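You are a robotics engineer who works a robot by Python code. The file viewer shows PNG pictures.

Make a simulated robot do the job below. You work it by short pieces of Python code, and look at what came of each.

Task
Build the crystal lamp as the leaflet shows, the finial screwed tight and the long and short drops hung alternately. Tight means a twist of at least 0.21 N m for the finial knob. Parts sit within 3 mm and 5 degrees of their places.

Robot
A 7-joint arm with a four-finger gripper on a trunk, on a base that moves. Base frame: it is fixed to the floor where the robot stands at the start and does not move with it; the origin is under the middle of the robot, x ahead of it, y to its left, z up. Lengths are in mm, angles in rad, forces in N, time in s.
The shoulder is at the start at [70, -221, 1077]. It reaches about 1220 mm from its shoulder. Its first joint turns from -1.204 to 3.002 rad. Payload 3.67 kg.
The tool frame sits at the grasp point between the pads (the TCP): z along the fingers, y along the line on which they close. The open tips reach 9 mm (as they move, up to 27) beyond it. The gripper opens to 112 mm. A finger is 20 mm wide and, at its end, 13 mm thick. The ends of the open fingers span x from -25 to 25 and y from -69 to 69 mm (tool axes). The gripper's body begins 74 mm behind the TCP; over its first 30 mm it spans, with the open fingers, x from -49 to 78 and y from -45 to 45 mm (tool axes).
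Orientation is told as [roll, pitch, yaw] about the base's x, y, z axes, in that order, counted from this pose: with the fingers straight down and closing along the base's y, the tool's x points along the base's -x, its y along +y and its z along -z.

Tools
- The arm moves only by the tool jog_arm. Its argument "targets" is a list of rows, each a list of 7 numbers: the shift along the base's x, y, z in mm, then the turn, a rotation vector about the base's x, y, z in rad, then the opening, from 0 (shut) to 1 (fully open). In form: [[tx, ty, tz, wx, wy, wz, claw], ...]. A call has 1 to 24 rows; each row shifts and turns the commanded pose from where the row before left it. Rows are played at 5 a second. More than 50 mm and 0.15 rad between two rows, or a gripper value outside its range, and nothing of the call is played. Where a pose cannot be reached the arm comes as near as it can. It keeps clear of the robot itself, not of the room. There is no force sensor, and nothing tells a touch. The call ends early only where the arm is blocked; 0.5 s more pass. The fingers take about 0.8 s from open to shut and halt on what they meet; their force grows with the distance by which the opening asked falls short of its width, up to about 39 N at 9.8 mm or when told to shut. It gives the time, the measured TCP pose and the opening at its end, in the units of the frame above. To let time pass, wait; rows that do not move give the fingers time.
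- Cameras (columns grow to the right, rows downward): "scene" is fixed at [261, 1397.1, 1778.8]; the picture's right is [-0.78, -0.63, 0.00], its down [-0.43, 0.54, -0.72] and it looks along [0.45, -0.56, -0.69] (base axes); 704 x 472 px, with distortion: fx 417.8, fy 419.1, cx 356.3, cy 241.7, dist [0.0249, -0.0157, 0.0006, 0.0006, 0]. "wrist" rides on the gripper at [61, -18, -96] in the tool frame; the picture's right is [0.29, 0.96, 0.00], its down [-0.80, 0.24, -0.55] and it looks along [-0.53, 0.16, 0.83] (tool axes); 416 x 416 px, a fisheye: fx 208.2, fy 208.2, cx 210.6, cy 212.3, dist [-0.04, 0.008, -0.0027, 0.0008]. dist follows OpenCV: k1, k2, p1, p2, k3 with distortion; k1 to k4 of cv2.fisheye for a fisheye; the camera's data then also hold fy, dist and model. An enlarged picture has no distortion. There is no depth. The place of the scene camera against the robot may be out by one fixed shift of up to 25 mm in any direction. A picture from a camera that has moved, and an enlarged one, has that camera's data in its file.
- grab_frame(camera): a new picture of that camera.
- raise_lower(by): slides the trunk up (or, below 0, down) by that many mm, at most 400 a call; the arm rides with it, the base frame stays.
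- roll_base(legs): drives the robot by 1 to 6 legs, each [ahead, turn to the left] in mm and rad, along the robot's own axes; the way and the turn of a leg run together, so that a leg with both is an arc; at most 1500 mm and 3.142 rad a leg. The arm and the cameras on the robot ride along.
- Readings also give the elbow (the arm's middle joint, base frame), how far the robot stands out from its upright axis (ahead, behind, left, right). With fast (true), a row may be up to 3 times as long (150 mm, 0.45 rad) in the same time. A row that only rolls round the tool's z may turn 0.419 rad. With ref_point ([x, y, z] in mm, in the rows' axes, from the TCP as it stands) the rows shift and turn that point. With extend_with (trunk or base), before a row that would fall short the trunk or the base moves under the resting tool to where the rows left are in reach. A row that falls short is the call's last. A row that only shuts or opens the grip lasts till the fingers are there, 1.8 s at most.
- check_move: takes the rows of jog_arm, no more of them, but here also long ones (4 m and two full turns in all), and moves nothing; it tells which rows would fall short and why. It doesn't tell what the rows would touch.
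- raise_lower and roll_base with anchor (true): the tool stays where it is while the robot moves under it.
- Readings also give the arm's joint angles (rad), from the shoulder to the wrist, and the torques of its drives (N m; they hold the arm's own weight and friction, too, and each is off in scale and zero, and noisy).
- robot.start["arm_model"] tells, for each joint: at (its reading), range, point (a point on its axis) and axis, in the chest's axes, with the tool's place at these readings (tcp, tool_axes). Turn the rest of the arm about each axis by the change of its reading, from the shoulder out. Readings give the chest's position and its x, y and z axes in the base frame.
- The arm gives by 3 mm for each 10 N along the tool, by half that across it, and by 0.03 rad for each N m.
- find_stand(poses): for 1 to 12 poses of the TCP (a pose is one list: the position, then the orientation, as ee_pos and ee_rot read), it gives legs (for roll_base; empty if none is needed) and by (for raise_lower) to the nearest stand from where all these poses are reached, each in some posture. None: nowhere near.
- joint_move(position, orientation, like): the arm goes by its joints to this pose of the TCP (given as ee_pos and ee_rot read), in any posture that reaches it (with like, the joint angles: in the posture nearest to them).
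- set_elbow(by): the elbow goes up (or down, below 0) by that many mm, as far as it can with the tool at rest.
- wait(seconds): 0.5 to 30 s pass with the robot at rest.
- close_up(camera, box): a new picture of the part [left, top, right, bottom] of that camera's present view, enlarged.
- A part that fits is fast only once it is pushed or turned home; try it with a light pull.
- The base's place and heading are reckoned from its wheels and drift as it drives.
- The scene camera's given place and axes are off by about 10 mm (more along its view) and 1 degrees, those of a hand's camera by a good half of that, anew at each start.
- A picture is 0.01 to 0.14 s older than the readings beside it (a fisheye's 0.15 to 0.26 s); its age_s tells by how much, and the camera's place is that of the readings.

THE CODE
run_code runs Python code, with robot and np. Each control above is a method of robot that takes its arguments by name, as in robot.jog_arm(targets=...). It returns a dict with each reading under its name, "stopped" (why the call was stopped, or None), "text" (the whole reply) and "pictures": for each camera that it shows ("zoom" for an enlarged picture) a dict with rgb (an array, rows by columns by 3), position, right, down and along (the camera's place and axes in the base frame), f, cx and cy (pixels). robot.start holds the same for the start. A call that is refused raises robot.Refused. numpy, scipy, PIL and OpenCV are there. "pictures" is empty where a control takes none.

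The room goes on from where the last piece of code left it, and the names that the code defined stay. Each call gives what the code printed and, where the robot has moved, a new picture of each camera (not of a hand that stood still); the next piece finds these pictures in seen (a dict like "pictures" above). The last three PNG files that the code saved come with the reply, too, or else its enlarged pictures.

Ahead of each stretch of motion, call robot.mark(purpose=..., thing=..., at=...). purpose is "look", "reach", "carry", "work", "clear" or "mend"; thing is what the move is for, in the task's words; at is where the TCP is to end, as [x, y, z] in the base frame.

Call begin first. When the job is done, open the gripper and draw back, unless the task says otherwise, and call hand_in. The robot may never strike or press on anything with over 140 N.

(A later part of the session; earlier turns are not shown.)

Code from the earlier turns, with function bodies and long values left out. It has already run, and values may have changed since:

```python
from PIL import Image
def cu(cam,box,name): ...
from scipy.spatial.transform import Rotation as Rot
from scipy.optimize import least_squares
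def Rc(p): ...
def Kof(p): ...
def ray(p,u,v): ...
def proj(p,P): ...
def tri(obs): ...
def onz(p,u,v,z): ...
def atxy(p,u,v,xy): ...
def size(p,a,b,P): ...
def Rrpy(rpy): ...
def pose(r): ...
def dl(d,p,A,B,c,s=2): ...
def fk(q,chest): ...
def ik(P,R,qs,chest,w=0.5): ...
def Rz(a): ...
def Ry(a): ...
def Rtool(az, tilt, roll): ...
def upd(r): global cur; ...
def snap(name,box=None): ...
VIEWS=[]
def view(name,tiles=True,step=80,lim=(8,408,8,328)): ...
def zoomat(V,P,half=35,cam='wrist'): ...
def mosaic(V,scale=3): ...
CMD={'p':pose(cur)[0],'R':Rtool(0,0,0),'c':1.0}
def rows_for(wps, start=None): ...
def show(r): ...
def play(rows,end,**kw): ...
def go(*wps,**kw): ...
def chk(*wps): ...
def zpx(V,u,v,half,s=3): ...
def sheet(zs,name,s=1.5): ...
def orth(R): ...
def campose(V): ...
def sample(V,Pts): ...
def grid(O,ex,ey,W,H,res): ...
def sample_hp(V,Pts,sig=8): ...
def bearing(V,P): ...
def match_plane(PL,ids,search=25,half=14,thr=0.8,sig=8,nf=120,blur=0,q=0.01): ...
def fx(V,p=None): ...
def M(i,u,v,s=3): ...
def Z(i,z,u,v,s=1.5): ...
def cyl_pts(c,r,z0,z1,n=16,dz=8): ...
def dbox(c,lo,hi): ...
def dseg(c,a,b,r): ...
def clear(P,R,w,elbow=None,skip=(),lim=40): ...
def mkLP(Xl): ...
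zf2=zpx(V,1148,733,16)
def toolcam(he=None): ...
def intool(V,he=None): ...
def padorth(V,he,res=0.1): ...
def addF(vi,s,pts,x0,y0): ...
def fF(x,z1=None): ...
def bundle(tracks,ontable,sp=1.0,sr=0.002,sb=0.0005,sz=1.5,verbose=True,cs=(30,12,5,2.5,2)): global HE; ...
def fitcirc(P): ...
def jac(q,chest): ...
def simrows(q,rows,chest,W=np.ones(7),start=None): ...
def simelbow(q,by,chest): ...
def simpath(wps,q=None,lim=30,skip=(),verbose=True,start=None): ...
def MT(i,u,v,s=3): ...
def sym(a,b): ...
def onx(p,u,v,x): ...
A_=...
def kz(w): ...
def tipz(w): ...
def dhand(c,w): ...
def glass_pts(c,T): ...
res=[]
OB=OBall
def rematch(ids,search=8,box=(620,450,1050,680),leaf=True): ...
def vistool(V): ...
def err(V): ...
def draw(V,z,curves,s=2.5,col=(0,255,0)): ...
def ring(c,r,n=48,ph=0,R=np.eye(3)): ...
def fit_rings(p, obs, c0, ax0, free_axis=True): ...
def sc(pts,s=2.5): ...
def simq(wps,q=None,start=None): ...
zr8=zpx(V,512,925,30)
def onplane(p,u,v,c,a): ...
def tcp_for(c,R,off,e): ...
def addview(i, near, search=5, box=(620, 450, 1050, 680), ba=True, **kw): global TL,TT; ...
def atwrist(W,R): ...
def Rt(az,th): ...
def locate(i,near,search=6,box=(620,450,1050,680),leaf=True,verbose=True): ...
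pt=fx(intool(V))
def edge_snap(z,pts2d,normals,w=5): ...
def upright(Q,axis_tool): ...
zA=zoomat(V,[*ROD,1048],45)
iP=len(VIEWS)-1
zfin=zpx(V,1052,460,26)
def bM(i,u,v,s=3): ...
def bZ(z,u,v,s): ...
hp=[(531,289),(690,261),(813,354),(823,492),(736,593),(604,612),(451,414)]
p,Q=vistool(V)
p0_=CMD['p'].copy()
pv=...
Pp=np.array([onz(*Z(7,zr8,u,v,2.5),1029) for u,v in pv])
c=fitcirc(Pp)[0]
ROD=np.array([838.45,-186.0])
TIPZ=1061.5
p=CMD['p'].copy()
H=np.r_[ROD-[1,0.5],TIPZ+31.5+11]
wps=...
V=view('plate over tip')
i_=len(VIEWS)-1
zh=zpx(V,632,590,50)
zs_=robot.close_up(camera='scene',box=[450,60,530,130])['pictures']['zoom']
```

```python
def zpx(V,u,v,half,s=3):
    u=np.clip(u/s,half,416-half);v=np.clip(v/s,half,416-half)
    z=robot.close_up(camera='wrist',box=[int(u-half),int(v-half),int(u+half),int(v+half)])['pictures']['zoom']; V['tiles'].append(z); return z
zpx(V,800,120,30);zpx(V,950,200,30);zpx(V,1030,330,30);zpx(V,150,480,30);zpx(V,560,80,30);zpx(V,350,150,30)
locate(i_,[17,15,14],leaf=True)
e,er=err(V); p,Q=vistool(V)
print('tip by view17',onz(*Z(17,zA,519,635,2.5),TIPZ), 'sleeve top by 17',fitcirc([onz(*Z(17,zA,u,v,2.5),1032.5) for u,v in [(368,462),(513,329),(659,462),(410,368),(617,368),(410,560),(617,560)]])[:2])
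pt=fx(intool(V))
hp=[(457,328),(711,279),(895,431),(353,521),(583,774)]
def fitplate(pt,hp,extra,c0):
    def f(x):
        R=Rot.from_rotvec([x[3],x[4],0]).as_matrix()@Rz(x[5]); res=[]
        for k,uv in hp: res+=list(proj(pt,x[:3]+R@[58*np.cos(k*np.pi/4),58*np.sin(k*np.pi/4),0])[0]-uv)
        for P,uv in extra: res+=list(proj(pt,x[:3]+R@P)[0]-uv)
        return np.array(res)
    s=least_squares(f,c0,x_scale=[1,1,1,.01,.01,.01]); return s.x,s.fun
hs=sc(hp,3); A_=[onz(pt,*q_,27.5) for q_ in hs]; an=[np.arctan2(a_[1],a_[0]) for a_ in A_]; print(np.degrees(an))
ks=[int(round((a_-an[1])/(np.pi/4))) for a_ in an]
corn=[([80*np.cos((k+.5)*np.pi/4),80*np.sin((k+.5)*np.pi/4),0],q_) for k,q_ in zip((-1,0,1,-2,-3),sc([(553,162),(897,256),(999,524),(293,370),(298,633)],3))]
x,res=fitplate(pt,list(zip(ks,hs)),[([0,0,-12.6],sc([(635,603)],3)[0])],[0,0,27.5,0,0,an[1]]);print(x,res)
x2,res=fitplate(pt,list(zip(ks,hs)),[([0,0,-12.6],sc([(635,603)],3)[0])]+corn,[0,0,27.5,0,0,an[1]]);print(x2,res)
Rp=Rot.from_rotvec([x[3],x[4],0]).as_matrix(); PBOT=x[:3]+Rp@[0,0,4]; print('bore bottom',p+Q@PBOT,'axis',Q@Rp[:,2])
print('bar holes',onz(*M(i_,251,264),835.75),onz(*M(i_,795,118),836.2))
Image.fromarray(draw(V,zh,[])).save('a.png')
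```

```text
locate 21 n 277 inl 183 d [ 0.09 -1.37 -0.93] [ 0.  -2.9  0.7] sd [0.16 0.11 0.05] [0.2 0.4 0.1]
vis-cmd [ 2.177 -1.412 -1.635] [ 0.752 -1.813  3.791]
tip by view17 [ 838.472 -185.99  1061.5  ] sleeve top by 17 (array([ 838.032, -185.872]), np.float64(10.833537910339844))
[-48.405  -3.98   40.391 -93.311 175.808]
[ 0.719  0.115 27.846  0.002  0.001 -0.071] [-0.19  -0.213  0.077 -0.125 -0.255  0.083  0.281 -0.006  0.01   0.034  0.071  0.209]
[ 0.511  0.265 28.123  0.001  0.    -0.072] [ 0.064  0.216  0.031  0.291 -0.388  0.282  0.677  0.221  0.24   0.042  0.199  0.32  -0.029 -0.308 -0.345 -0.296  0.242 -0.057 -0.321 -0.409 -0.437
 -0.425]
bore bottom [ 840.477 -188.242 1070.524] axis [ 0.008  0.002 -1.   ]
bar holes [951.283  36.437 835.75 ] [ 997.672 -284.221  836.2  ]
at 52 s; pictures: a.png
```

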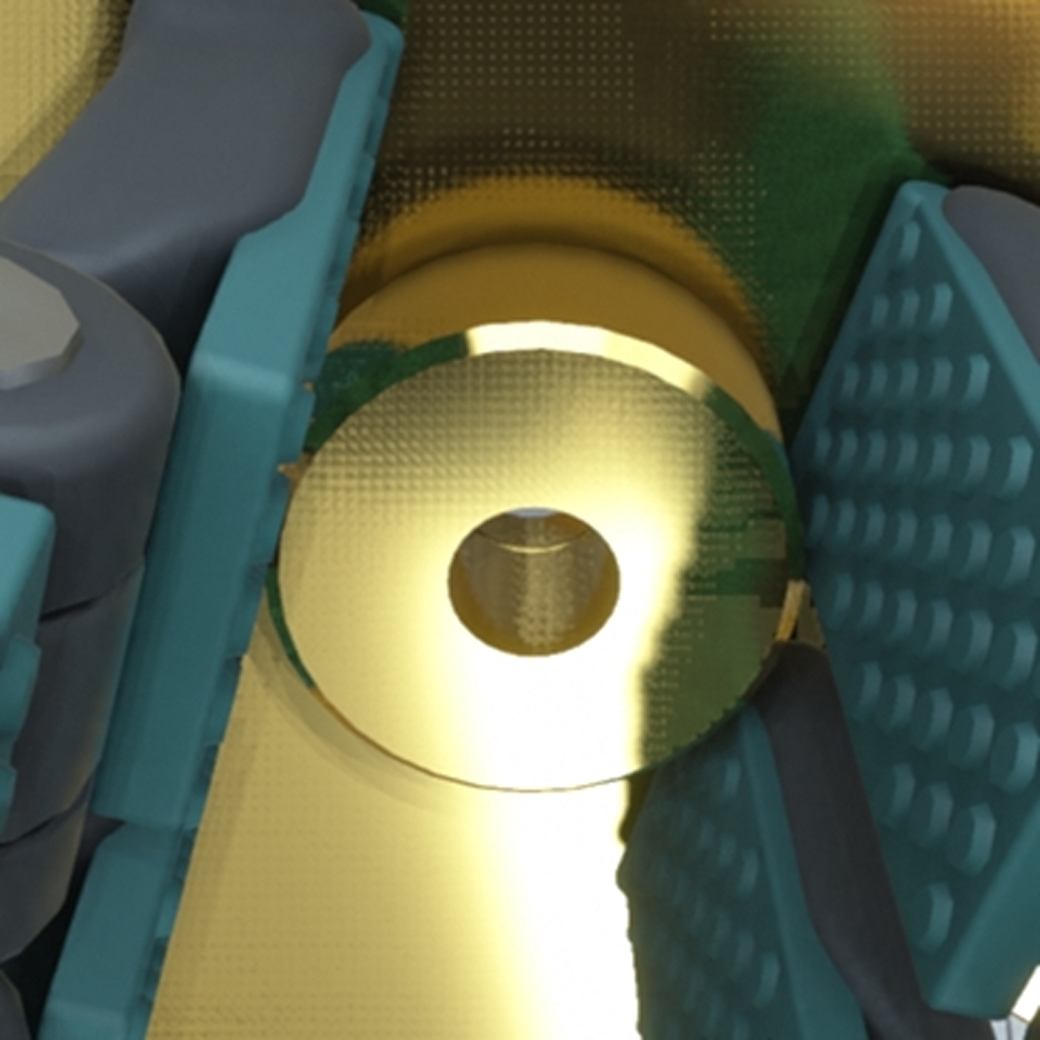

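```python
def correct(p,Q,pt_tool,target,axis_tool=None,gain=1.0):
    # new commanded pose that brings a point of the tool to target (and an axis upright), from the seen pose
    dR=np.eye(3) if axis_tool is None else upright(Q,axis_tool)
    pn=np.array(target,float)-dR@Q@pt_tool
    return CMD['p']+gain*(pn-p), dR@CMD['R']
PAX=Rp[:,2]
G,RG_=correct(p,Q,PBOT,[*ROD,TIPZ+3],PAX); print(G-CMD['p'])
r=go((G,RG_,None,4))
def platecheck(name):
    global V,p,Q
    V=view(name); i_=len(VIEWS)-1
    zpx(V,800,120,30);zpx(V,950,200,30);zpx(V,1030,330,30);zpx(V,150,480,30);zpx(V,560,80,30);zpx(V,350,150,30)
    locate(i_,[17,21,14],leaf=True)
    e,er=err(V); p,Q=vistool(V); print('bore bottom',p+Q@PBOT,'axis',Q@PAX)
platecheck('plate close')
```

```text
[-1.776  2.318 -6.019]
2 rows
t 53.0 pos [ 837.8 -183.5 1097.8] rot [0.005, -0.003, 2.795] w 27.8 stopped None
  meas-cmd [ 2.126  0.682 -0.181] [-0.001  0.001  0.003] q [2.452, 0.77, 0.97, 1.984, 2.149, 1.431, 1.328] elbow [546.6, -561.5, 1369.2] chest [209.8, -1.4, 1078.6]
  tau [40.96, -16.38, 15.88, -7.59, 0.3, 0.5, 0.45]
view 22 plate close 18 11.2
locate 22 n 495 inl 393 d [-0.19 -1.19 -0.93] [-0.9 -1.7  0.4] sd [0.1  0.07 0.03] [0.1 0.2 0.1]
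vis-cmd [ 1.522  0.365 -1.629] [-1.825 -0.454  3.957]
bore bottom [ 837.752 -184.306 1064.506] axis [-0.001 -0.003 -1.   ]
at 53 s; pictures: scene, wrist, 550_zoom.png, 551_zoom.png, 552_zoom.png
```

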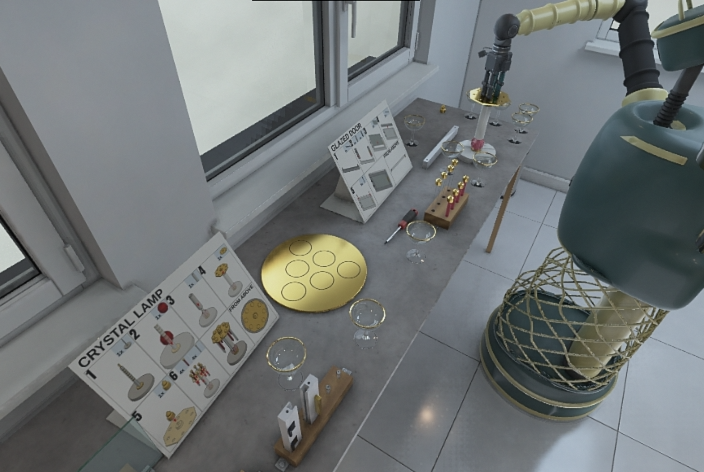

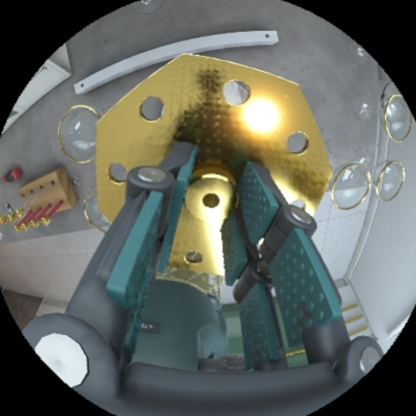

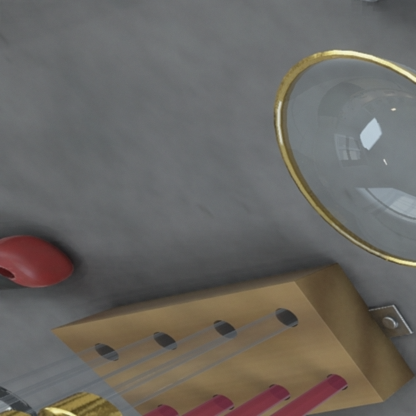

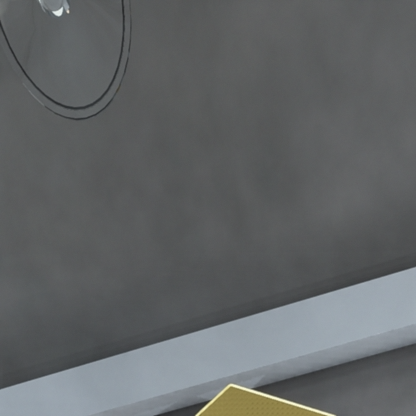

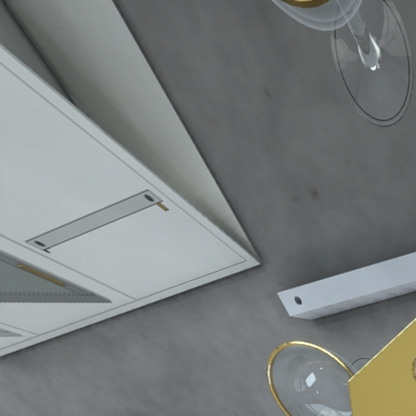

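```python
G=CMD['p']+[0.45,-1.15,0]
r=go((G-[0,0,1.5],None,None),(G-[0,0,3.5],None,None),(G-[0,0,6],None,None))
platecheck('plate entering')
zh=zpx(V,632,600,20);Image.fromarray(draw(V,zh,[])).save('a.png')
```

```text
3 rows
t 54.2 pos [ 837.7 -185.5 1092.3] rot [0.005, -0.002, 2.795] w 27.8 stopped None
  meas-cmd [ 1.576 -0.168  0.319] [-0.001  0.     0.003] q [2.449, 0.775, 0.965, 1.99, 2.142, 1.424, 1.328] elbow [548.8, -563.3, 1367.1] chest [209.7, -1.4, 1078.6]
  tau [40.2, -15.87, 15.83, -7.55, 0.2, 0.31, 0.42]
view 23 plate entering 18 11.8
locate 23 n 517 inl 376 d [-0.11  0.53 -0.16] [-1.2 -1.1 -0.1] sd [0.12 0.08 0.03] [0.1 0.3 0.1]
vis-cmd [ 0.949  0.633 -0.108] [-2.482 -0.863  3.98 ]
bore bottom [ 837.642 -185.209 1060.027] axis [-0.001 -0.003 -1.   ]
at 54 s; pictures: scene, wrist, a.png
```

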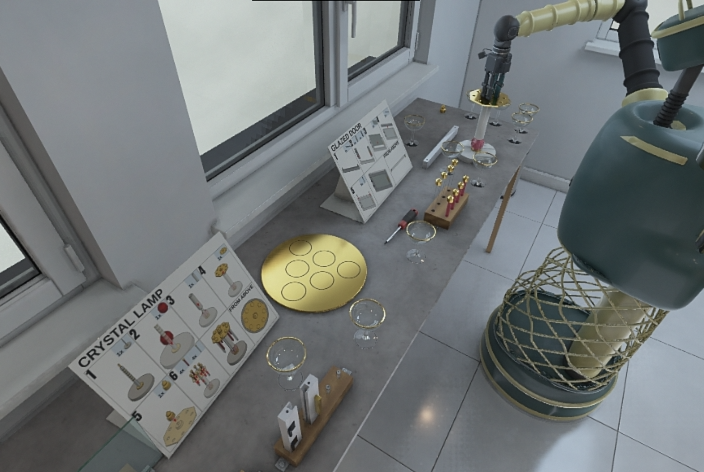

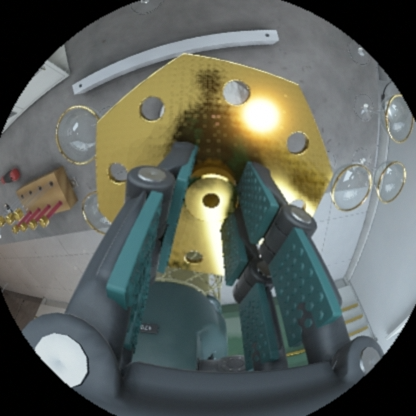

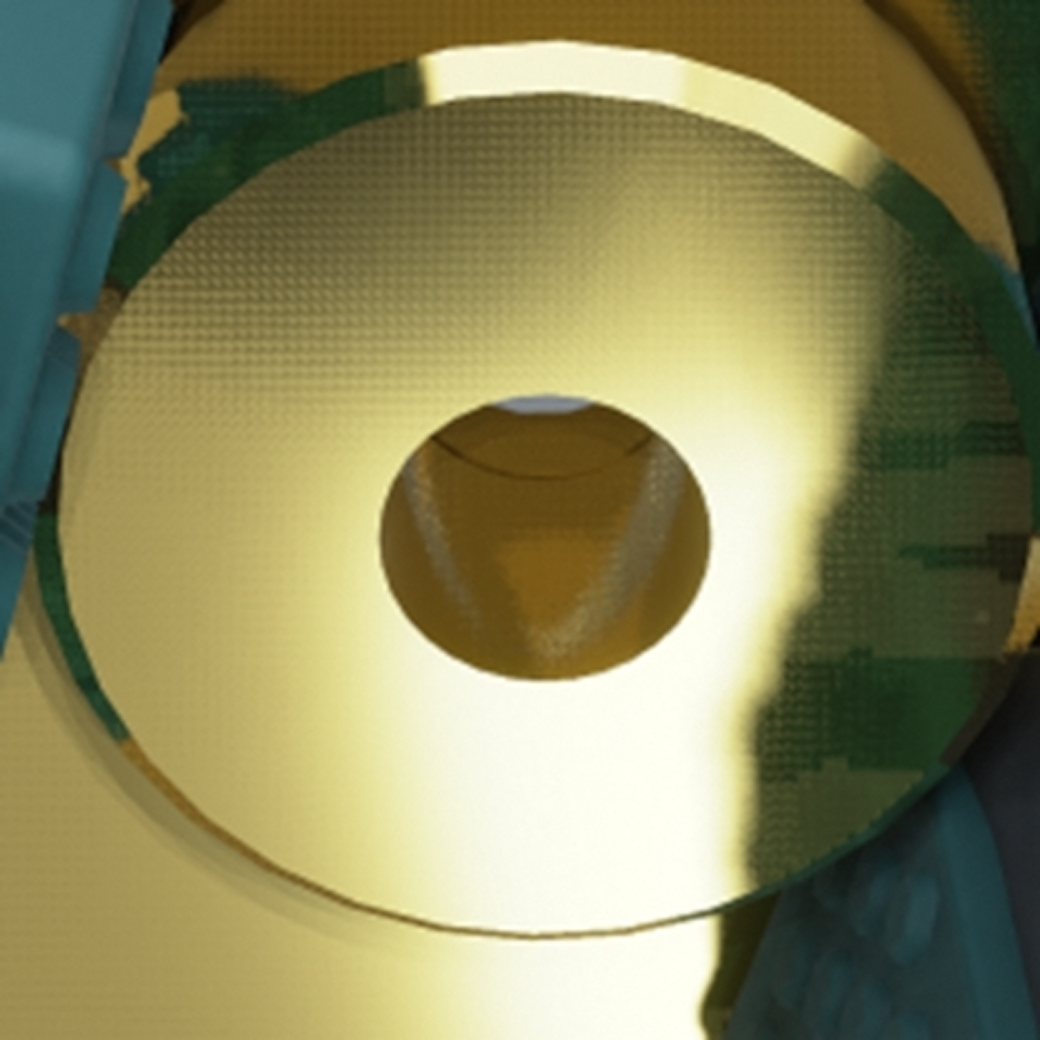

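```python
G=CMD['p']+[0.5,-0.4,0]
r=go((G-[0,0,3],None,None),(G-[0,0,9],None,None,3))
zh=robot.close_up(camera='wrist',box=[190,180,230,220])['pictures']['zoom'];Image.fromarray(zh['rgb']).resize((832,832)).save('a.png')
```

```text
3 rows
t 55.1 pos [ 837.8 -184.6 1083. ] rot [0.005, -0.003, 2.795] w 27.8 stopped None
  meas-cmd [1.176 1.132 0.019] [-0.001  0.001  0.003] q [2.442, 0.773, 0.96, 1.997, 2.133, 1.412, 1.332] elbow [547.5, -565.4, 1362.8] chest [209.9, -1.3, 1078.6]
  tau [41.08, -15.36, 15.75, -7.55, 0.22, 0.46, 0.42]
at 55 s; pictures: scene, wrist, a.png
```

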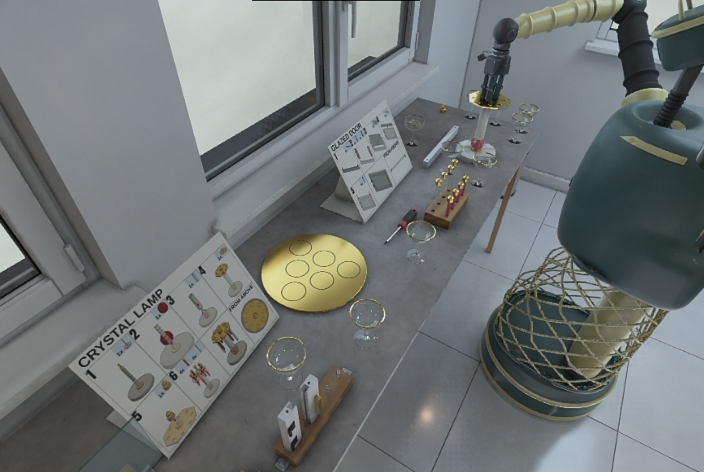

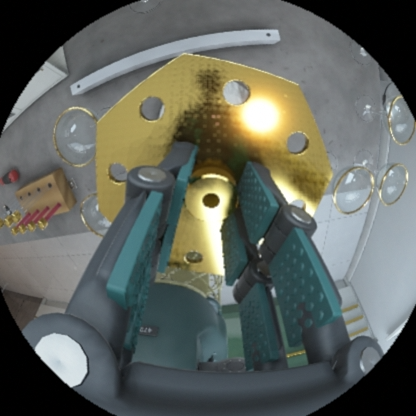

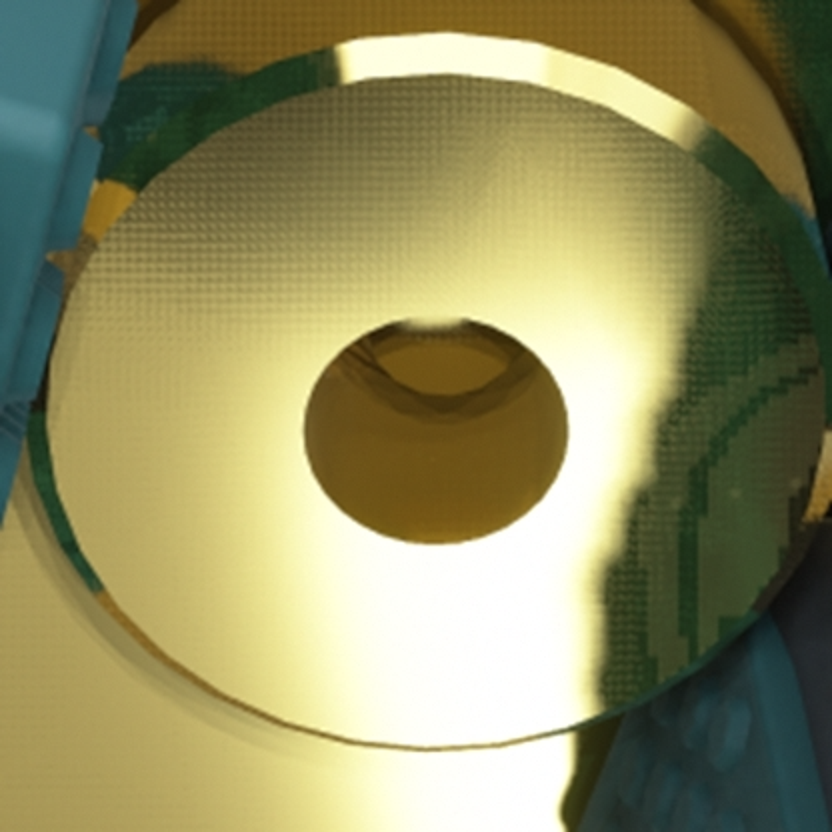

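```python
G=CMD['p']+[0.1,-0.2,-18.5]
robot.mark(purpose='carry',thing='brass plate',at=G.round(1).tolist())
r=go((G+[0,0,4],None,None,5),(G,None,None,2))
platecheck('plate down')
zh=zpx(V,632,600,35);Image.fromarray(draw(V,zh,[])).save('a.png')
```

```text
5 rows
t 56.4 pos [ 838.7 -185.3 1066.7] rot [0.003, 0.0, 2.797] w 27.8 stopped None
  meas-cmd [1.976 0.632 2.219] [-0.    -0.002  0.005] q [2.426, 0.777, 0.948, 2.011, 2.114, 1.384, 1.339] elbow [551.3, -563.4, 1359.6] chest [209.5, -1.2, 1078.8]
  tau [37.63, -15.62, 13.84, -5.72, 0.1, 0.37, 0.45]
view 24 plate down 18 11.7
locate 24 n 273 inl 192 d [-0.33 -0.59 -0.71] [-1.4  0.5 -0.6] sd [0.15 0.1  0.04] [0.2 0.4 0.1]
vis-cmd [1.299 1.242 1.807] [-0.079 -1.031  4.152]
bore bottom [ 838.598 -185.123 1034.442] axis [-0.001 -0.001 -1.   ]
at 56 s; pictures: scene, wrist, a.png
```

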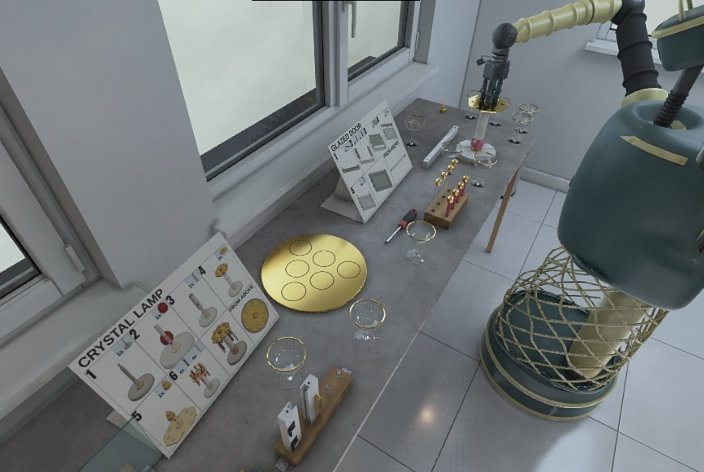

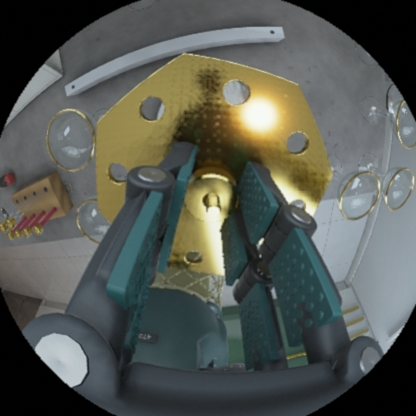

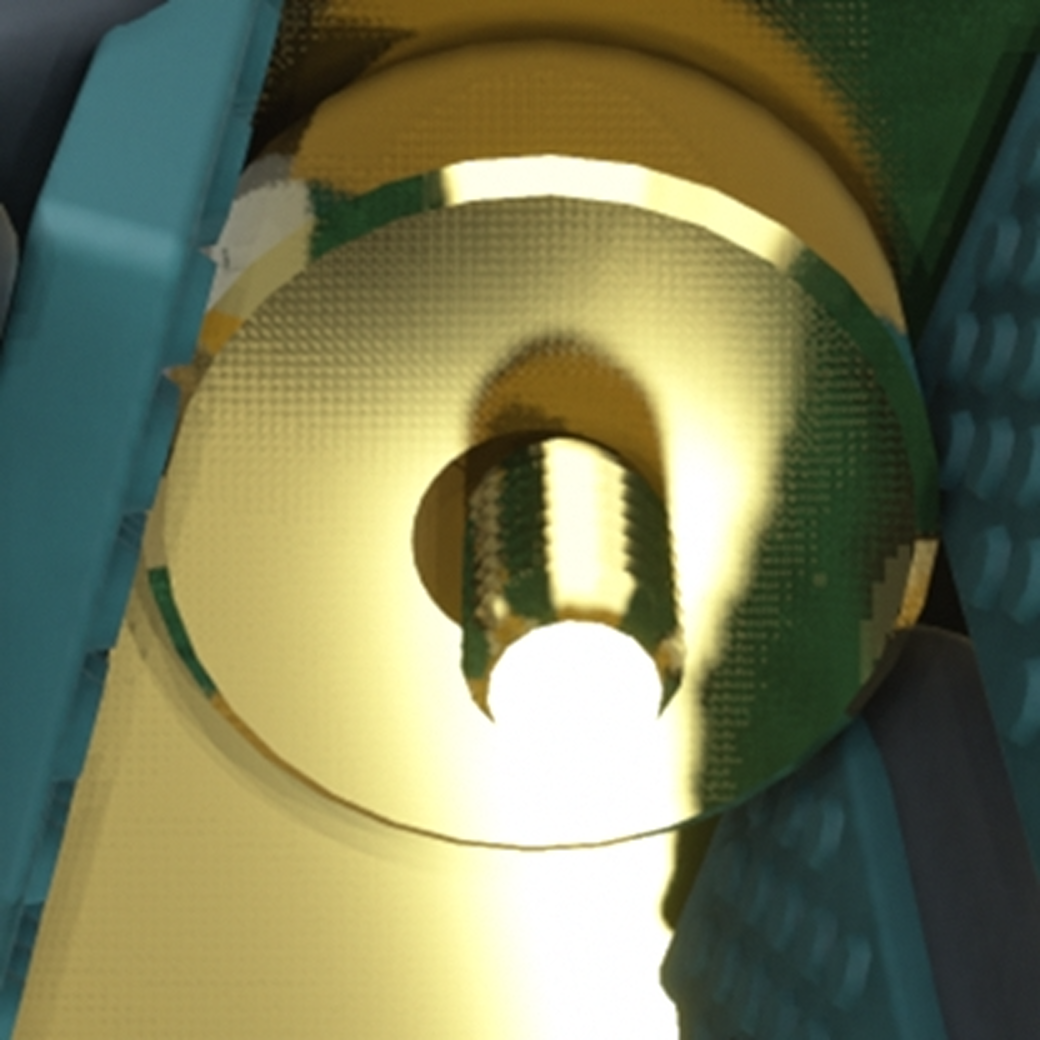

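```python
PLZ=1038.4
OB['plate']=np.vstack([cyl_pts(ROD,r_,1034,1038,n=48) for r_ in (80,68,56,44,32,20)]+[cyl_pts(ROD,15,1038,1051)])
p=CMD['p'].copy()
FIN=np.array([1155.85,-449.85,800.5])
w1=[(p+[0,0,2],None,None),(None,None,46/112),(p+[3,-2,52],None,None,26)]
HF_=FIN+[-6,6,95]; RF=Rt(1.5,0)
w2=[([900,-236,1122],Rt(0.0,0),None),([975,-300,1100],Rt(.4,0),None),([1070,-380,1030],Rt(.85,0),None),([1130,-428,950],Rt(1.25,0),None),(HF_,RF,None,30)]
q,end=simpath(w1+w2,lim=45);chk(*(w1+w2))
simpath([(FIN+[0,0,29],RF)],q,start=end,lim=80)
robot.mark(purpose='clear',thing='brass plate',at=w1[-1][0].round(1).tolist())
r=go(*w1)
V=view('after plate'); iAP=len(VIEWS)-1
zAP=zoomat(V,[*ROD,1050],30)
Image.fromarray(draw(V,zAP,[])).save('b.png')
Image.fromarray(mosaic(V)).save('c.png')
robot.mark(purpose='reach',thing='finial',at=HF_.round(1).tolist())
r=go(*w2)
V=view('above finial'); iF=len(VIEWS)-1
zF=zoomat(V,FIN+[0,0,18],32)
Image.fromarray(draw(V,zF,[])).save('a.png')
```

```text
20 rows; end q [ 1.85  0.71  1.09  1.06  1.9   1.43 -1.23] elbow [ 683. -537. 1178.] min margin [0.5  1.11 1.48 0.5  0.69 0.44 1.66] {('rod', 'finger'): (6.2, [837.0, -186.0, 1066.0]), ('sleeve', 'finger'): (7.2, [837.0, -186.0, 1066.0]), ('plate', 'finger'): (0.0, [837.0, -186.0, 1066.0]), ('g1', 'finger'): (43.7, [1137.0, -433.0, 932.0]), ('g1', 'link'): (43.1, [1150.0, -444.0, 896.0])}
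20 rows every row is in reach
2 rows; end q [ 1.77  0.7   1.08  1.03  1.9   1.36 -1.25] elbow [ 693. -533. 1146.] min margin [1.15 1.1  1.48 0.99 0.96 0.61 1.75] {('g1', 'palm'): (43.3, [1156.0, -450.0, 830.0])}
4 rows
t 57.9 pos [ 840.1 -190.2 1116.8] rot [0.001, 0.0, 2.797] w 46.4 stopped None
  meas-cmd [ 0.376 -2.268  0.319] [ 0.002 -0.003  0.005] q [2.477, 0.773, 0.97, 1.958, 2.171, 1.456, 1.302] elbow [538.6, -563.5, 1372.8] chest [209.8, -1.4, 1078.6]
  tau [38.82, -17.15, 14.56, -7.24, 0.16, 0.41, 0.45]
view 25 after plate 18 11.1
16 rows
t 61.6 pos [1154.8 -443.   894.9] rot [0.001, 0.0, -1.642] w 46.4 stopped None
  meas-cmd [ 4.95  0.85 -0.6 ] [-0.    -0.001 -0.   ] q [1.854, 0.705, 1.077, 1.051, 1.913, 1.419, -1.234] elbow [685.5, -534.4, 1175.8] chest [209.5, -1.6, 1078.2]
  tau [58.14, -9.87, 14.29, -2.84, 0.17, 0.33, 0.48]
view 26 above finial 18 11.0
at 62 s; pictures: scene, wrist, b.png, c.png, a.png
```

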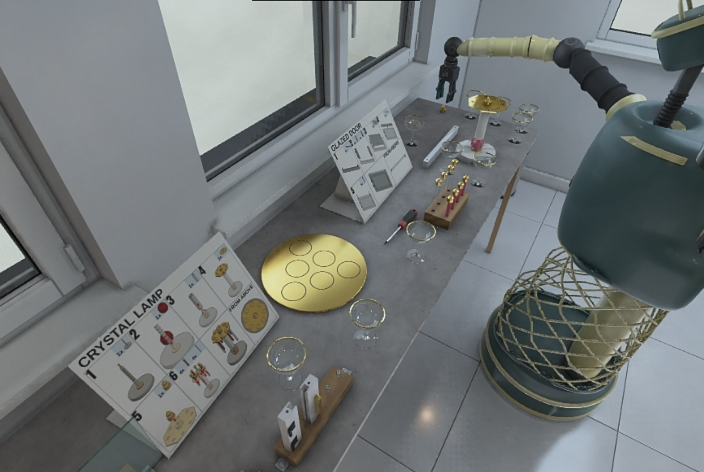

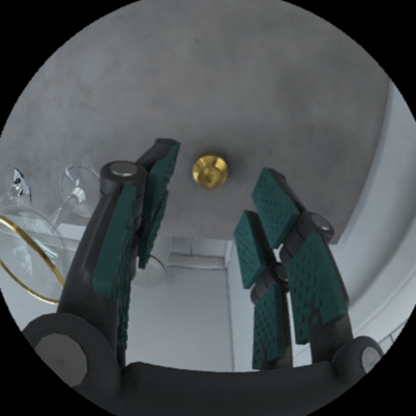

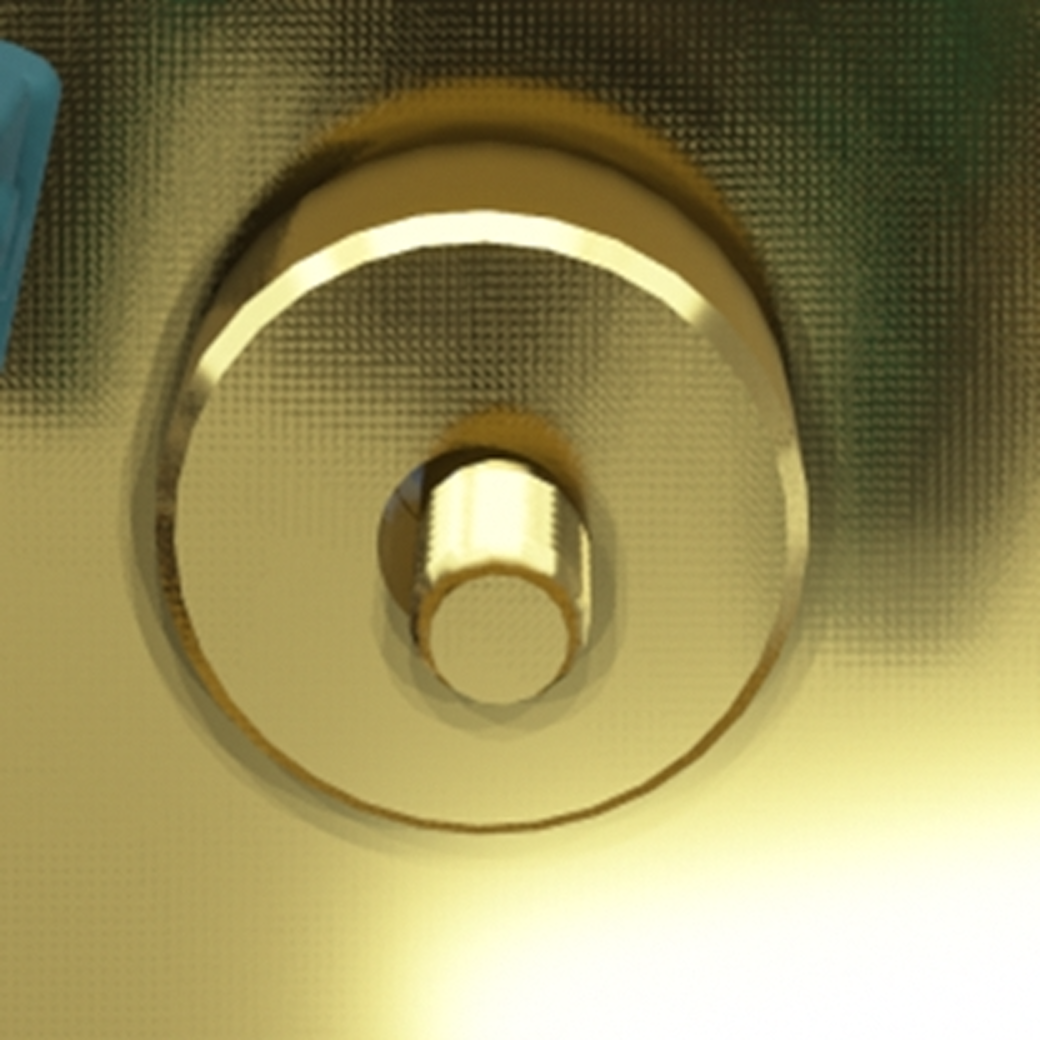

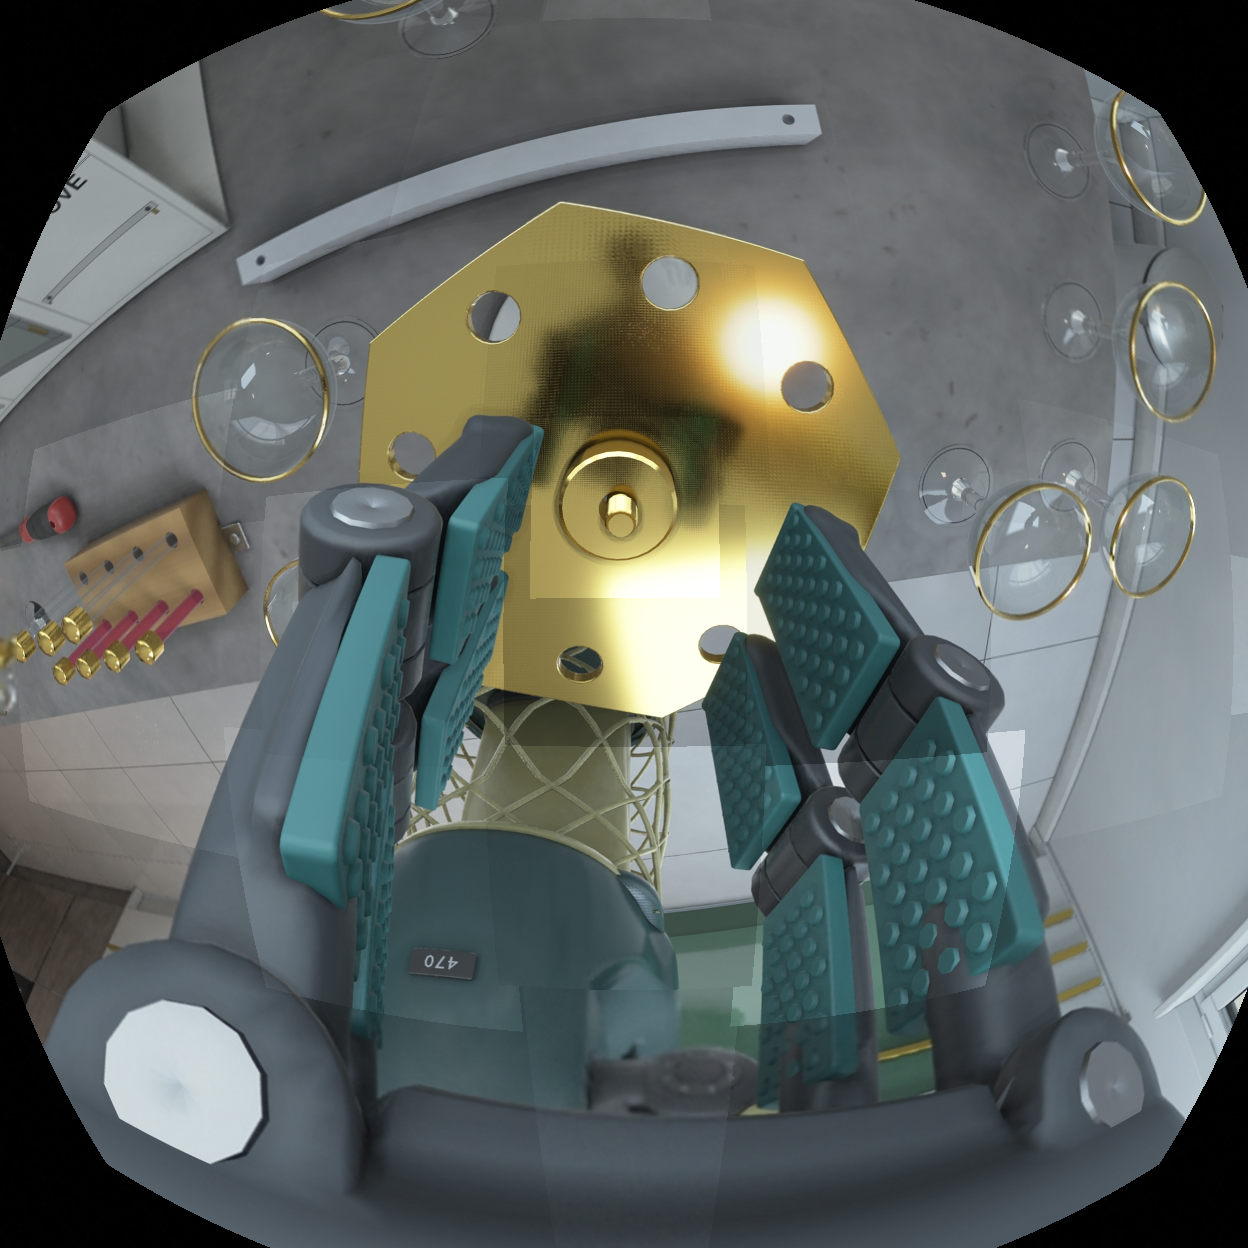

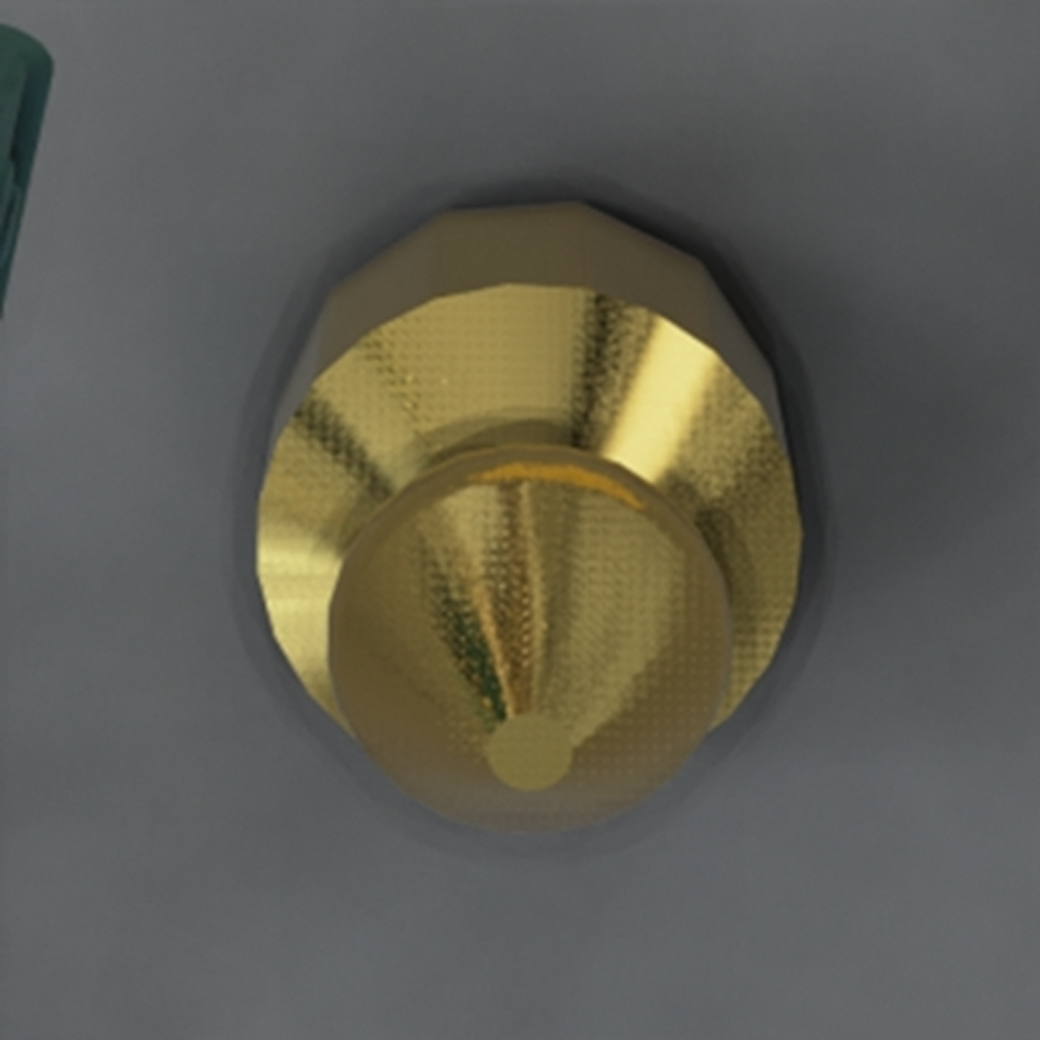

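```python
locate(iF,[18,19,7,14],leaf=False,box=(900,-150,480,450))
e,er=err(V); p,Q=vistool(V)
print('tip',onz(*Z(iF,zF,530,752,2.5),840.0), tri([Z(iF,zF,530,752,2.5),Z(iP,zfin,675,688,2.5),Z(2,zf2,1031,295)]))
print('foot',fitcirc([onz(*Z(iF,zF,u,v,2.5),800.5) for u,v in [(330,295),(442,211),(580,201),(700,258),(773,370)]]))
print('shoulder',[fitcirc([onz(*Z(iF,zF,u,v,2.5),z) for u,v in [(258,545),(275,440),(340,355),(440,298),(530,283),(620,298),(715,350),(775,425),(801,530),(780,635),(275,640)]])[:2] for z in (814,815,816)])
```

```text
locate 26 n 68 inl 44 d [-0.09  1.18 -1.8 ] [2.  3.6 2.1] sd [0.27 0.25 0.1 ] [1.3 0.9 0.4]
vis-cmd [ 4.423  3.26  -1.623] [2.392 2.582 2.237]
tip [1156.224 -449.08   840.   ] (array([1156.037, -448.998,  840.575]), [0.21, 0.28, 0.47])
foot (array([1156.413, -448.939]), np.float64(14.344869251276494), array([-0.023,  0.053, -0.037, -0.004,  0.011]))
shoulder [(array([1156.379, -449.794]), np.float64(14.68372371944579)), (array([1156.285, -449.393]), np.float64(14.592628546828148)), (array([1156.191, -448.993]), np.float64(14.501533374066032))]
at 62 s; pictures: none, as the robot has not moved
```

```python
FIN=np.array([1156.3,-449.2,800.5])
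G=FIN+[0,0,29.3+7]-e*[0.55,0.6,0.5]
robot.mark(purpose='reach',thing='finial',at=(FIN+[0,0,29.3]).round(1).tolist())
r=go((G+[0,0,30],None,42/112,30),(G,None,None,15))
V=view('round finial'); i_=len(VIEWS)-1
zF2=zoomat(V,FIN+[0,0,20],48)
locate(i_,[iF,18,19],leaf=False,box=(900,-150,480,450))
e,er=err(V); p,Q=vistool(V); print('finial foot in tool',(FIN-p)@Q)
Image.fromarray(draw(V,zF2,[ring(FIN,14.4),ring(FIN+[0,0,14.7],14.55),ring(FIN+[0,0,39.8],2)])).save('a.png')
```

```text
3 rows
t 62.8 pos [1156.6 -448.6  837.8] rot [0.001, 0.002, -1.642] w 42.2 stopped None
  meas-cmd [2.733 2.556 0.188] [ 0.002 -0.001 -0.   ] q [1.791, 0.705, 1.07, 1.037, 1.904, 1.354, -1.248] elbow [692.4, -532.8, 1150.3] chest [209.6, -1.3, 1078.2]
  tau [58.7, -7.39, 13.9, -3.0, 0.15, 0.35, 0.5]
view 27 round finial 18 9.8
locate 27 n 95 inl 56 d [-0.24  0.06 -1.74] [0.4 1.3 0.4] sd [0.16 0.18 0.07] [1.4 0.8 0.4]
vis-cmd [ 2.577  2.911 -0.771] [1.896 0.393 1.18 ]
finial foot in tool [-1.03  -0.058 36.339]
at 63 s; pictures: scene, wrist, a.png
```

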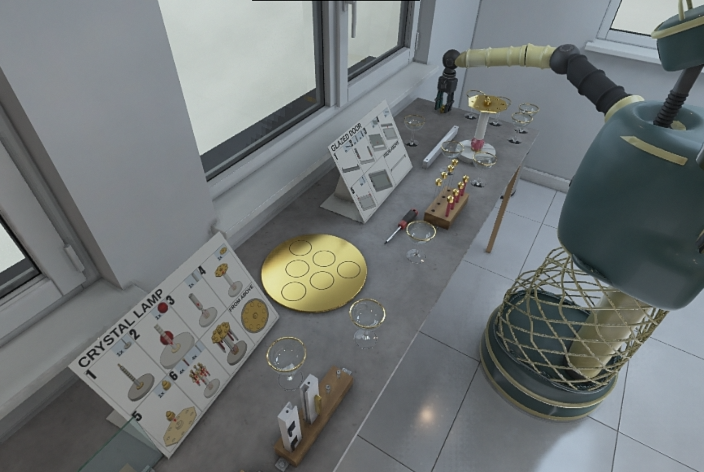

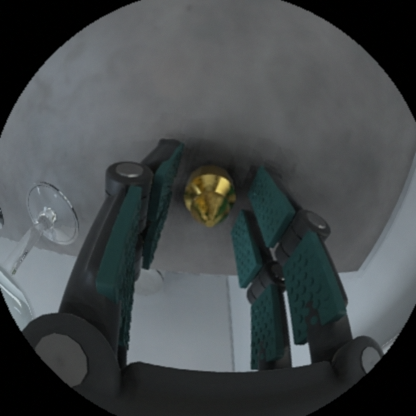

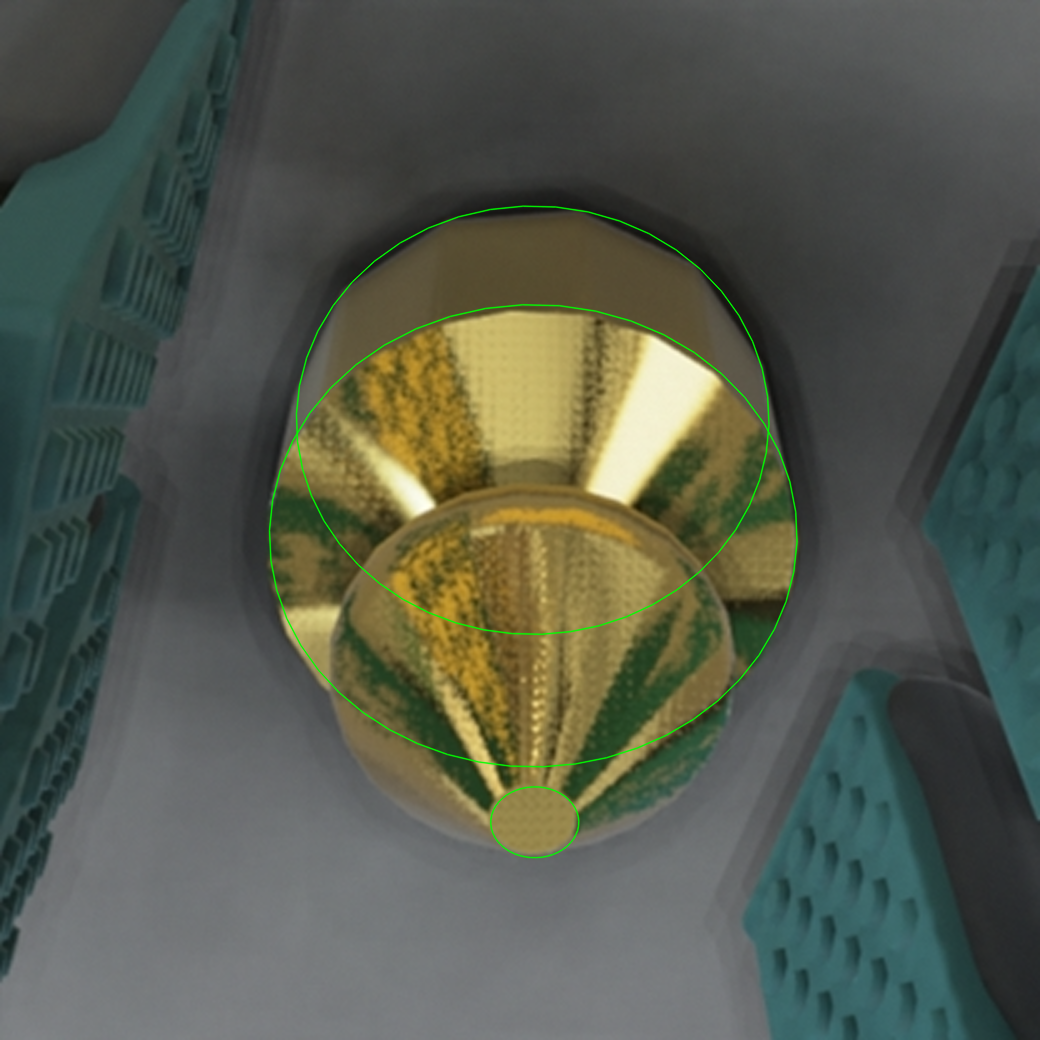

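```python
G=CMD['p']+Q@np.array([-1.0,0,7.3])
r=go((G,None,None,4),(None,None,34/112),(None,None,28/112),(None,None,21/112))
V=view('finial gripped',tiles=False); zF3=zpx(V,630,590,48)
Image.fromarray(draw(intool(V),zF3,[ring([0,0,29],14.4),ring([0,0,29-14.7],14.55),ring([0,0,29-39.8],2)])).save('a.png')
p=CMD['p'].copy()
RF2=Rt(3.8,0); H=np.r_[ROD,TIPZ+29+14]
wps=[(p+[0,0,10],None,None,10),(p+[-8,8,60],Rt(1.75,0),None),([1100,-400,990],Rt(2.3,0),None),([1010,-325,1085],Rt(2.85,0),None),([930,-258,1118],Rt(3.3,0),None),(H+[20,-16,8],Rt(3.66,0),None),(H,RF2,None,14)]
simpath(wps,lim=45);chk(*wps)
```

```text
5 rows
t 65.1 pos [1157.  -451.1  829.3] rot [0.003, 0.0, -1.642] w 27.1 stopped None
  meas-cmd [ 3.205  1.04  -1.01 ] [-0.    -0.003 -0.   ] q [1.782, 0.707, 1.066, 1.035, 1.901, 1.344, -1.25] elbow [691.1, -535.0, 1148.9] chest [210.5, -1.6, 1076.8]
  tau [58.65, -7.52, 14.68, -3.52, 0.24, 0.39, 0.38]
view 28 finial gripped 0 0.8
20 rows; end q [ 2.14  0.87  1.38  1.97  2.01  1.66 -2.71] elbow [ 591. -596. 1268.] min margin [0.81 1.11 1.19 0.54 0.86 0.32 0.29] {('g1', 'palm'): (40.7, [1154.0, -452.0, 840.0]), ('rod', 'finger'): (17.5, [838.0, -186.0, 1105.0]), ('plate', 'finger'): (27.3, [838.0, -186.0, 1105.0])}
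20 rows every row is in reach
at 65 s; pictures: scene, wrist, a.png
```

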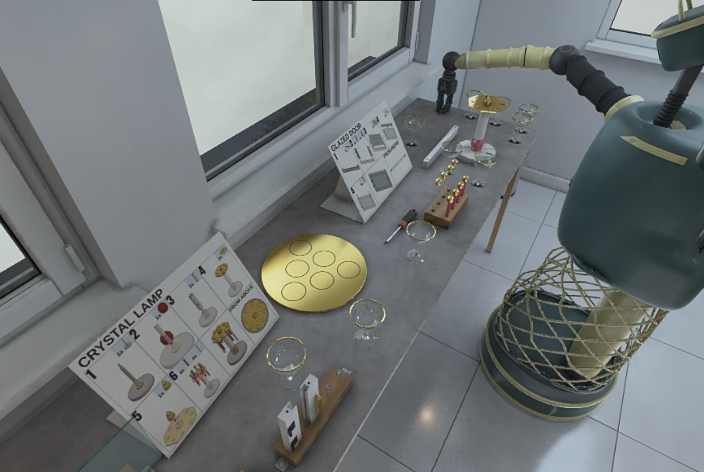

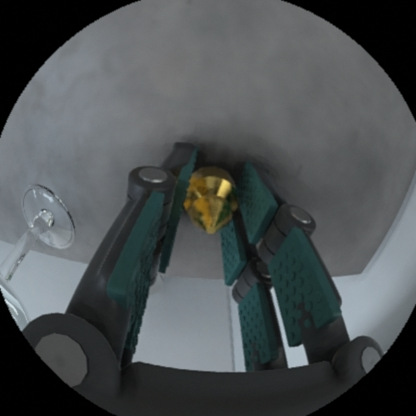

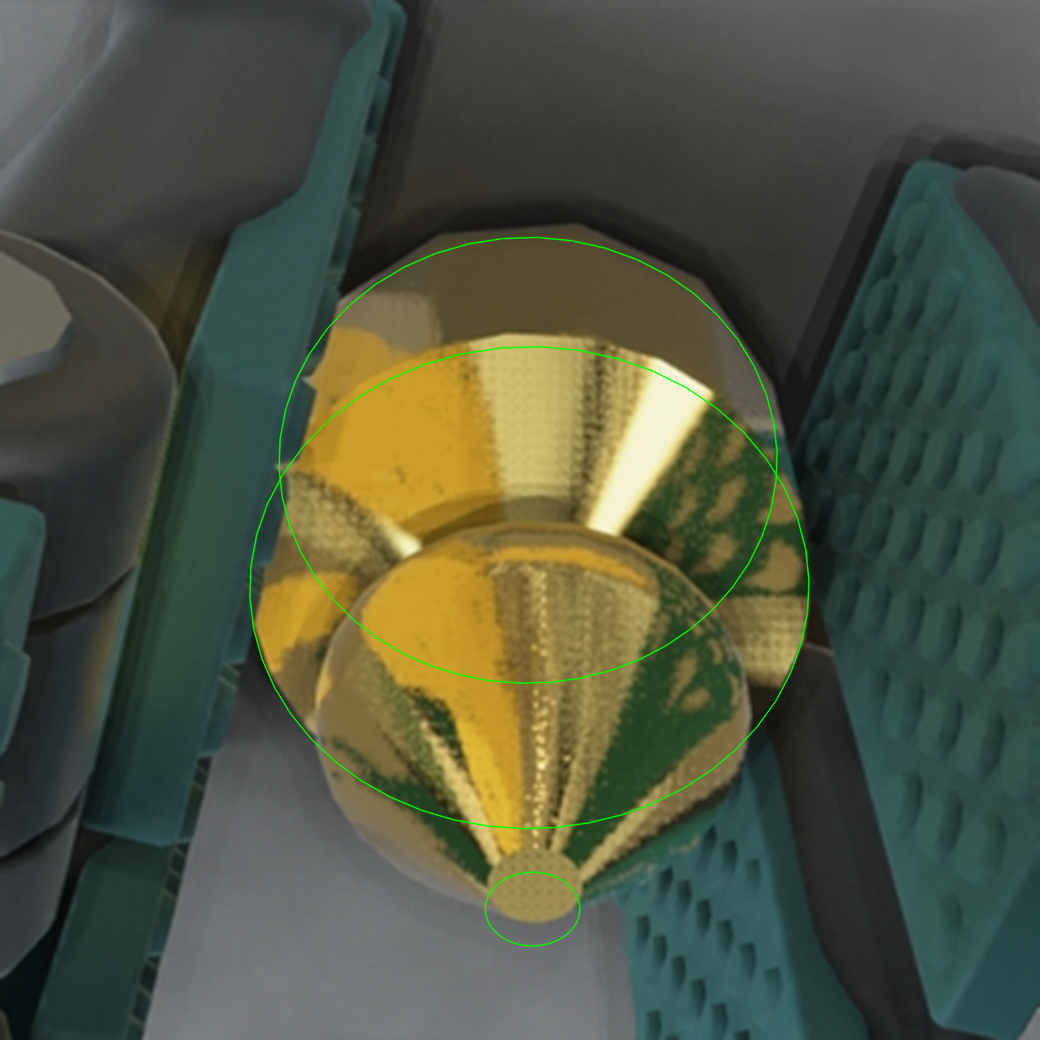

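```python
robot.mark(purpose='carry',thing='finial',at=H.round(1).tolist())
r=go(*wps)
V=view('finial over tip'); i_=len(VIEWS)-1
zF4=zpx(V,630,590,48)
Image.fromarray(draw(intool(V),zF4,[ring([0.9,0,29],14.4),ring([0.9,0,29-14.7],14.55),ring([0.9,0,29-39.8],2)])).save('b.png')
Image.fromarray(mosaic(V)).save('a.png')
```

```text
20 rows
t 69.6 pos [ 841.6 -184.6 1105.1] rot [0.003, 0.0, 0.657] w 27.1 stopped None
  meas-cmd [3.15 1.4  0.6 ] [ 0.002  0.002 -0.001] q [2.133, 0.86, 1.393, 1.965, 2.004, 1.665, -2.705] elbow [594.5, -594.5, 1263.1] chest [210.3, -1.1, 1076.3]
  tau [42.34, -12.27, 16.74, -4.16, 0.27, 0.35, 0.45]
view 29 finial over tip 18 11.5
at 70 s; pictures: scene, wrist, b.png, a.png
```

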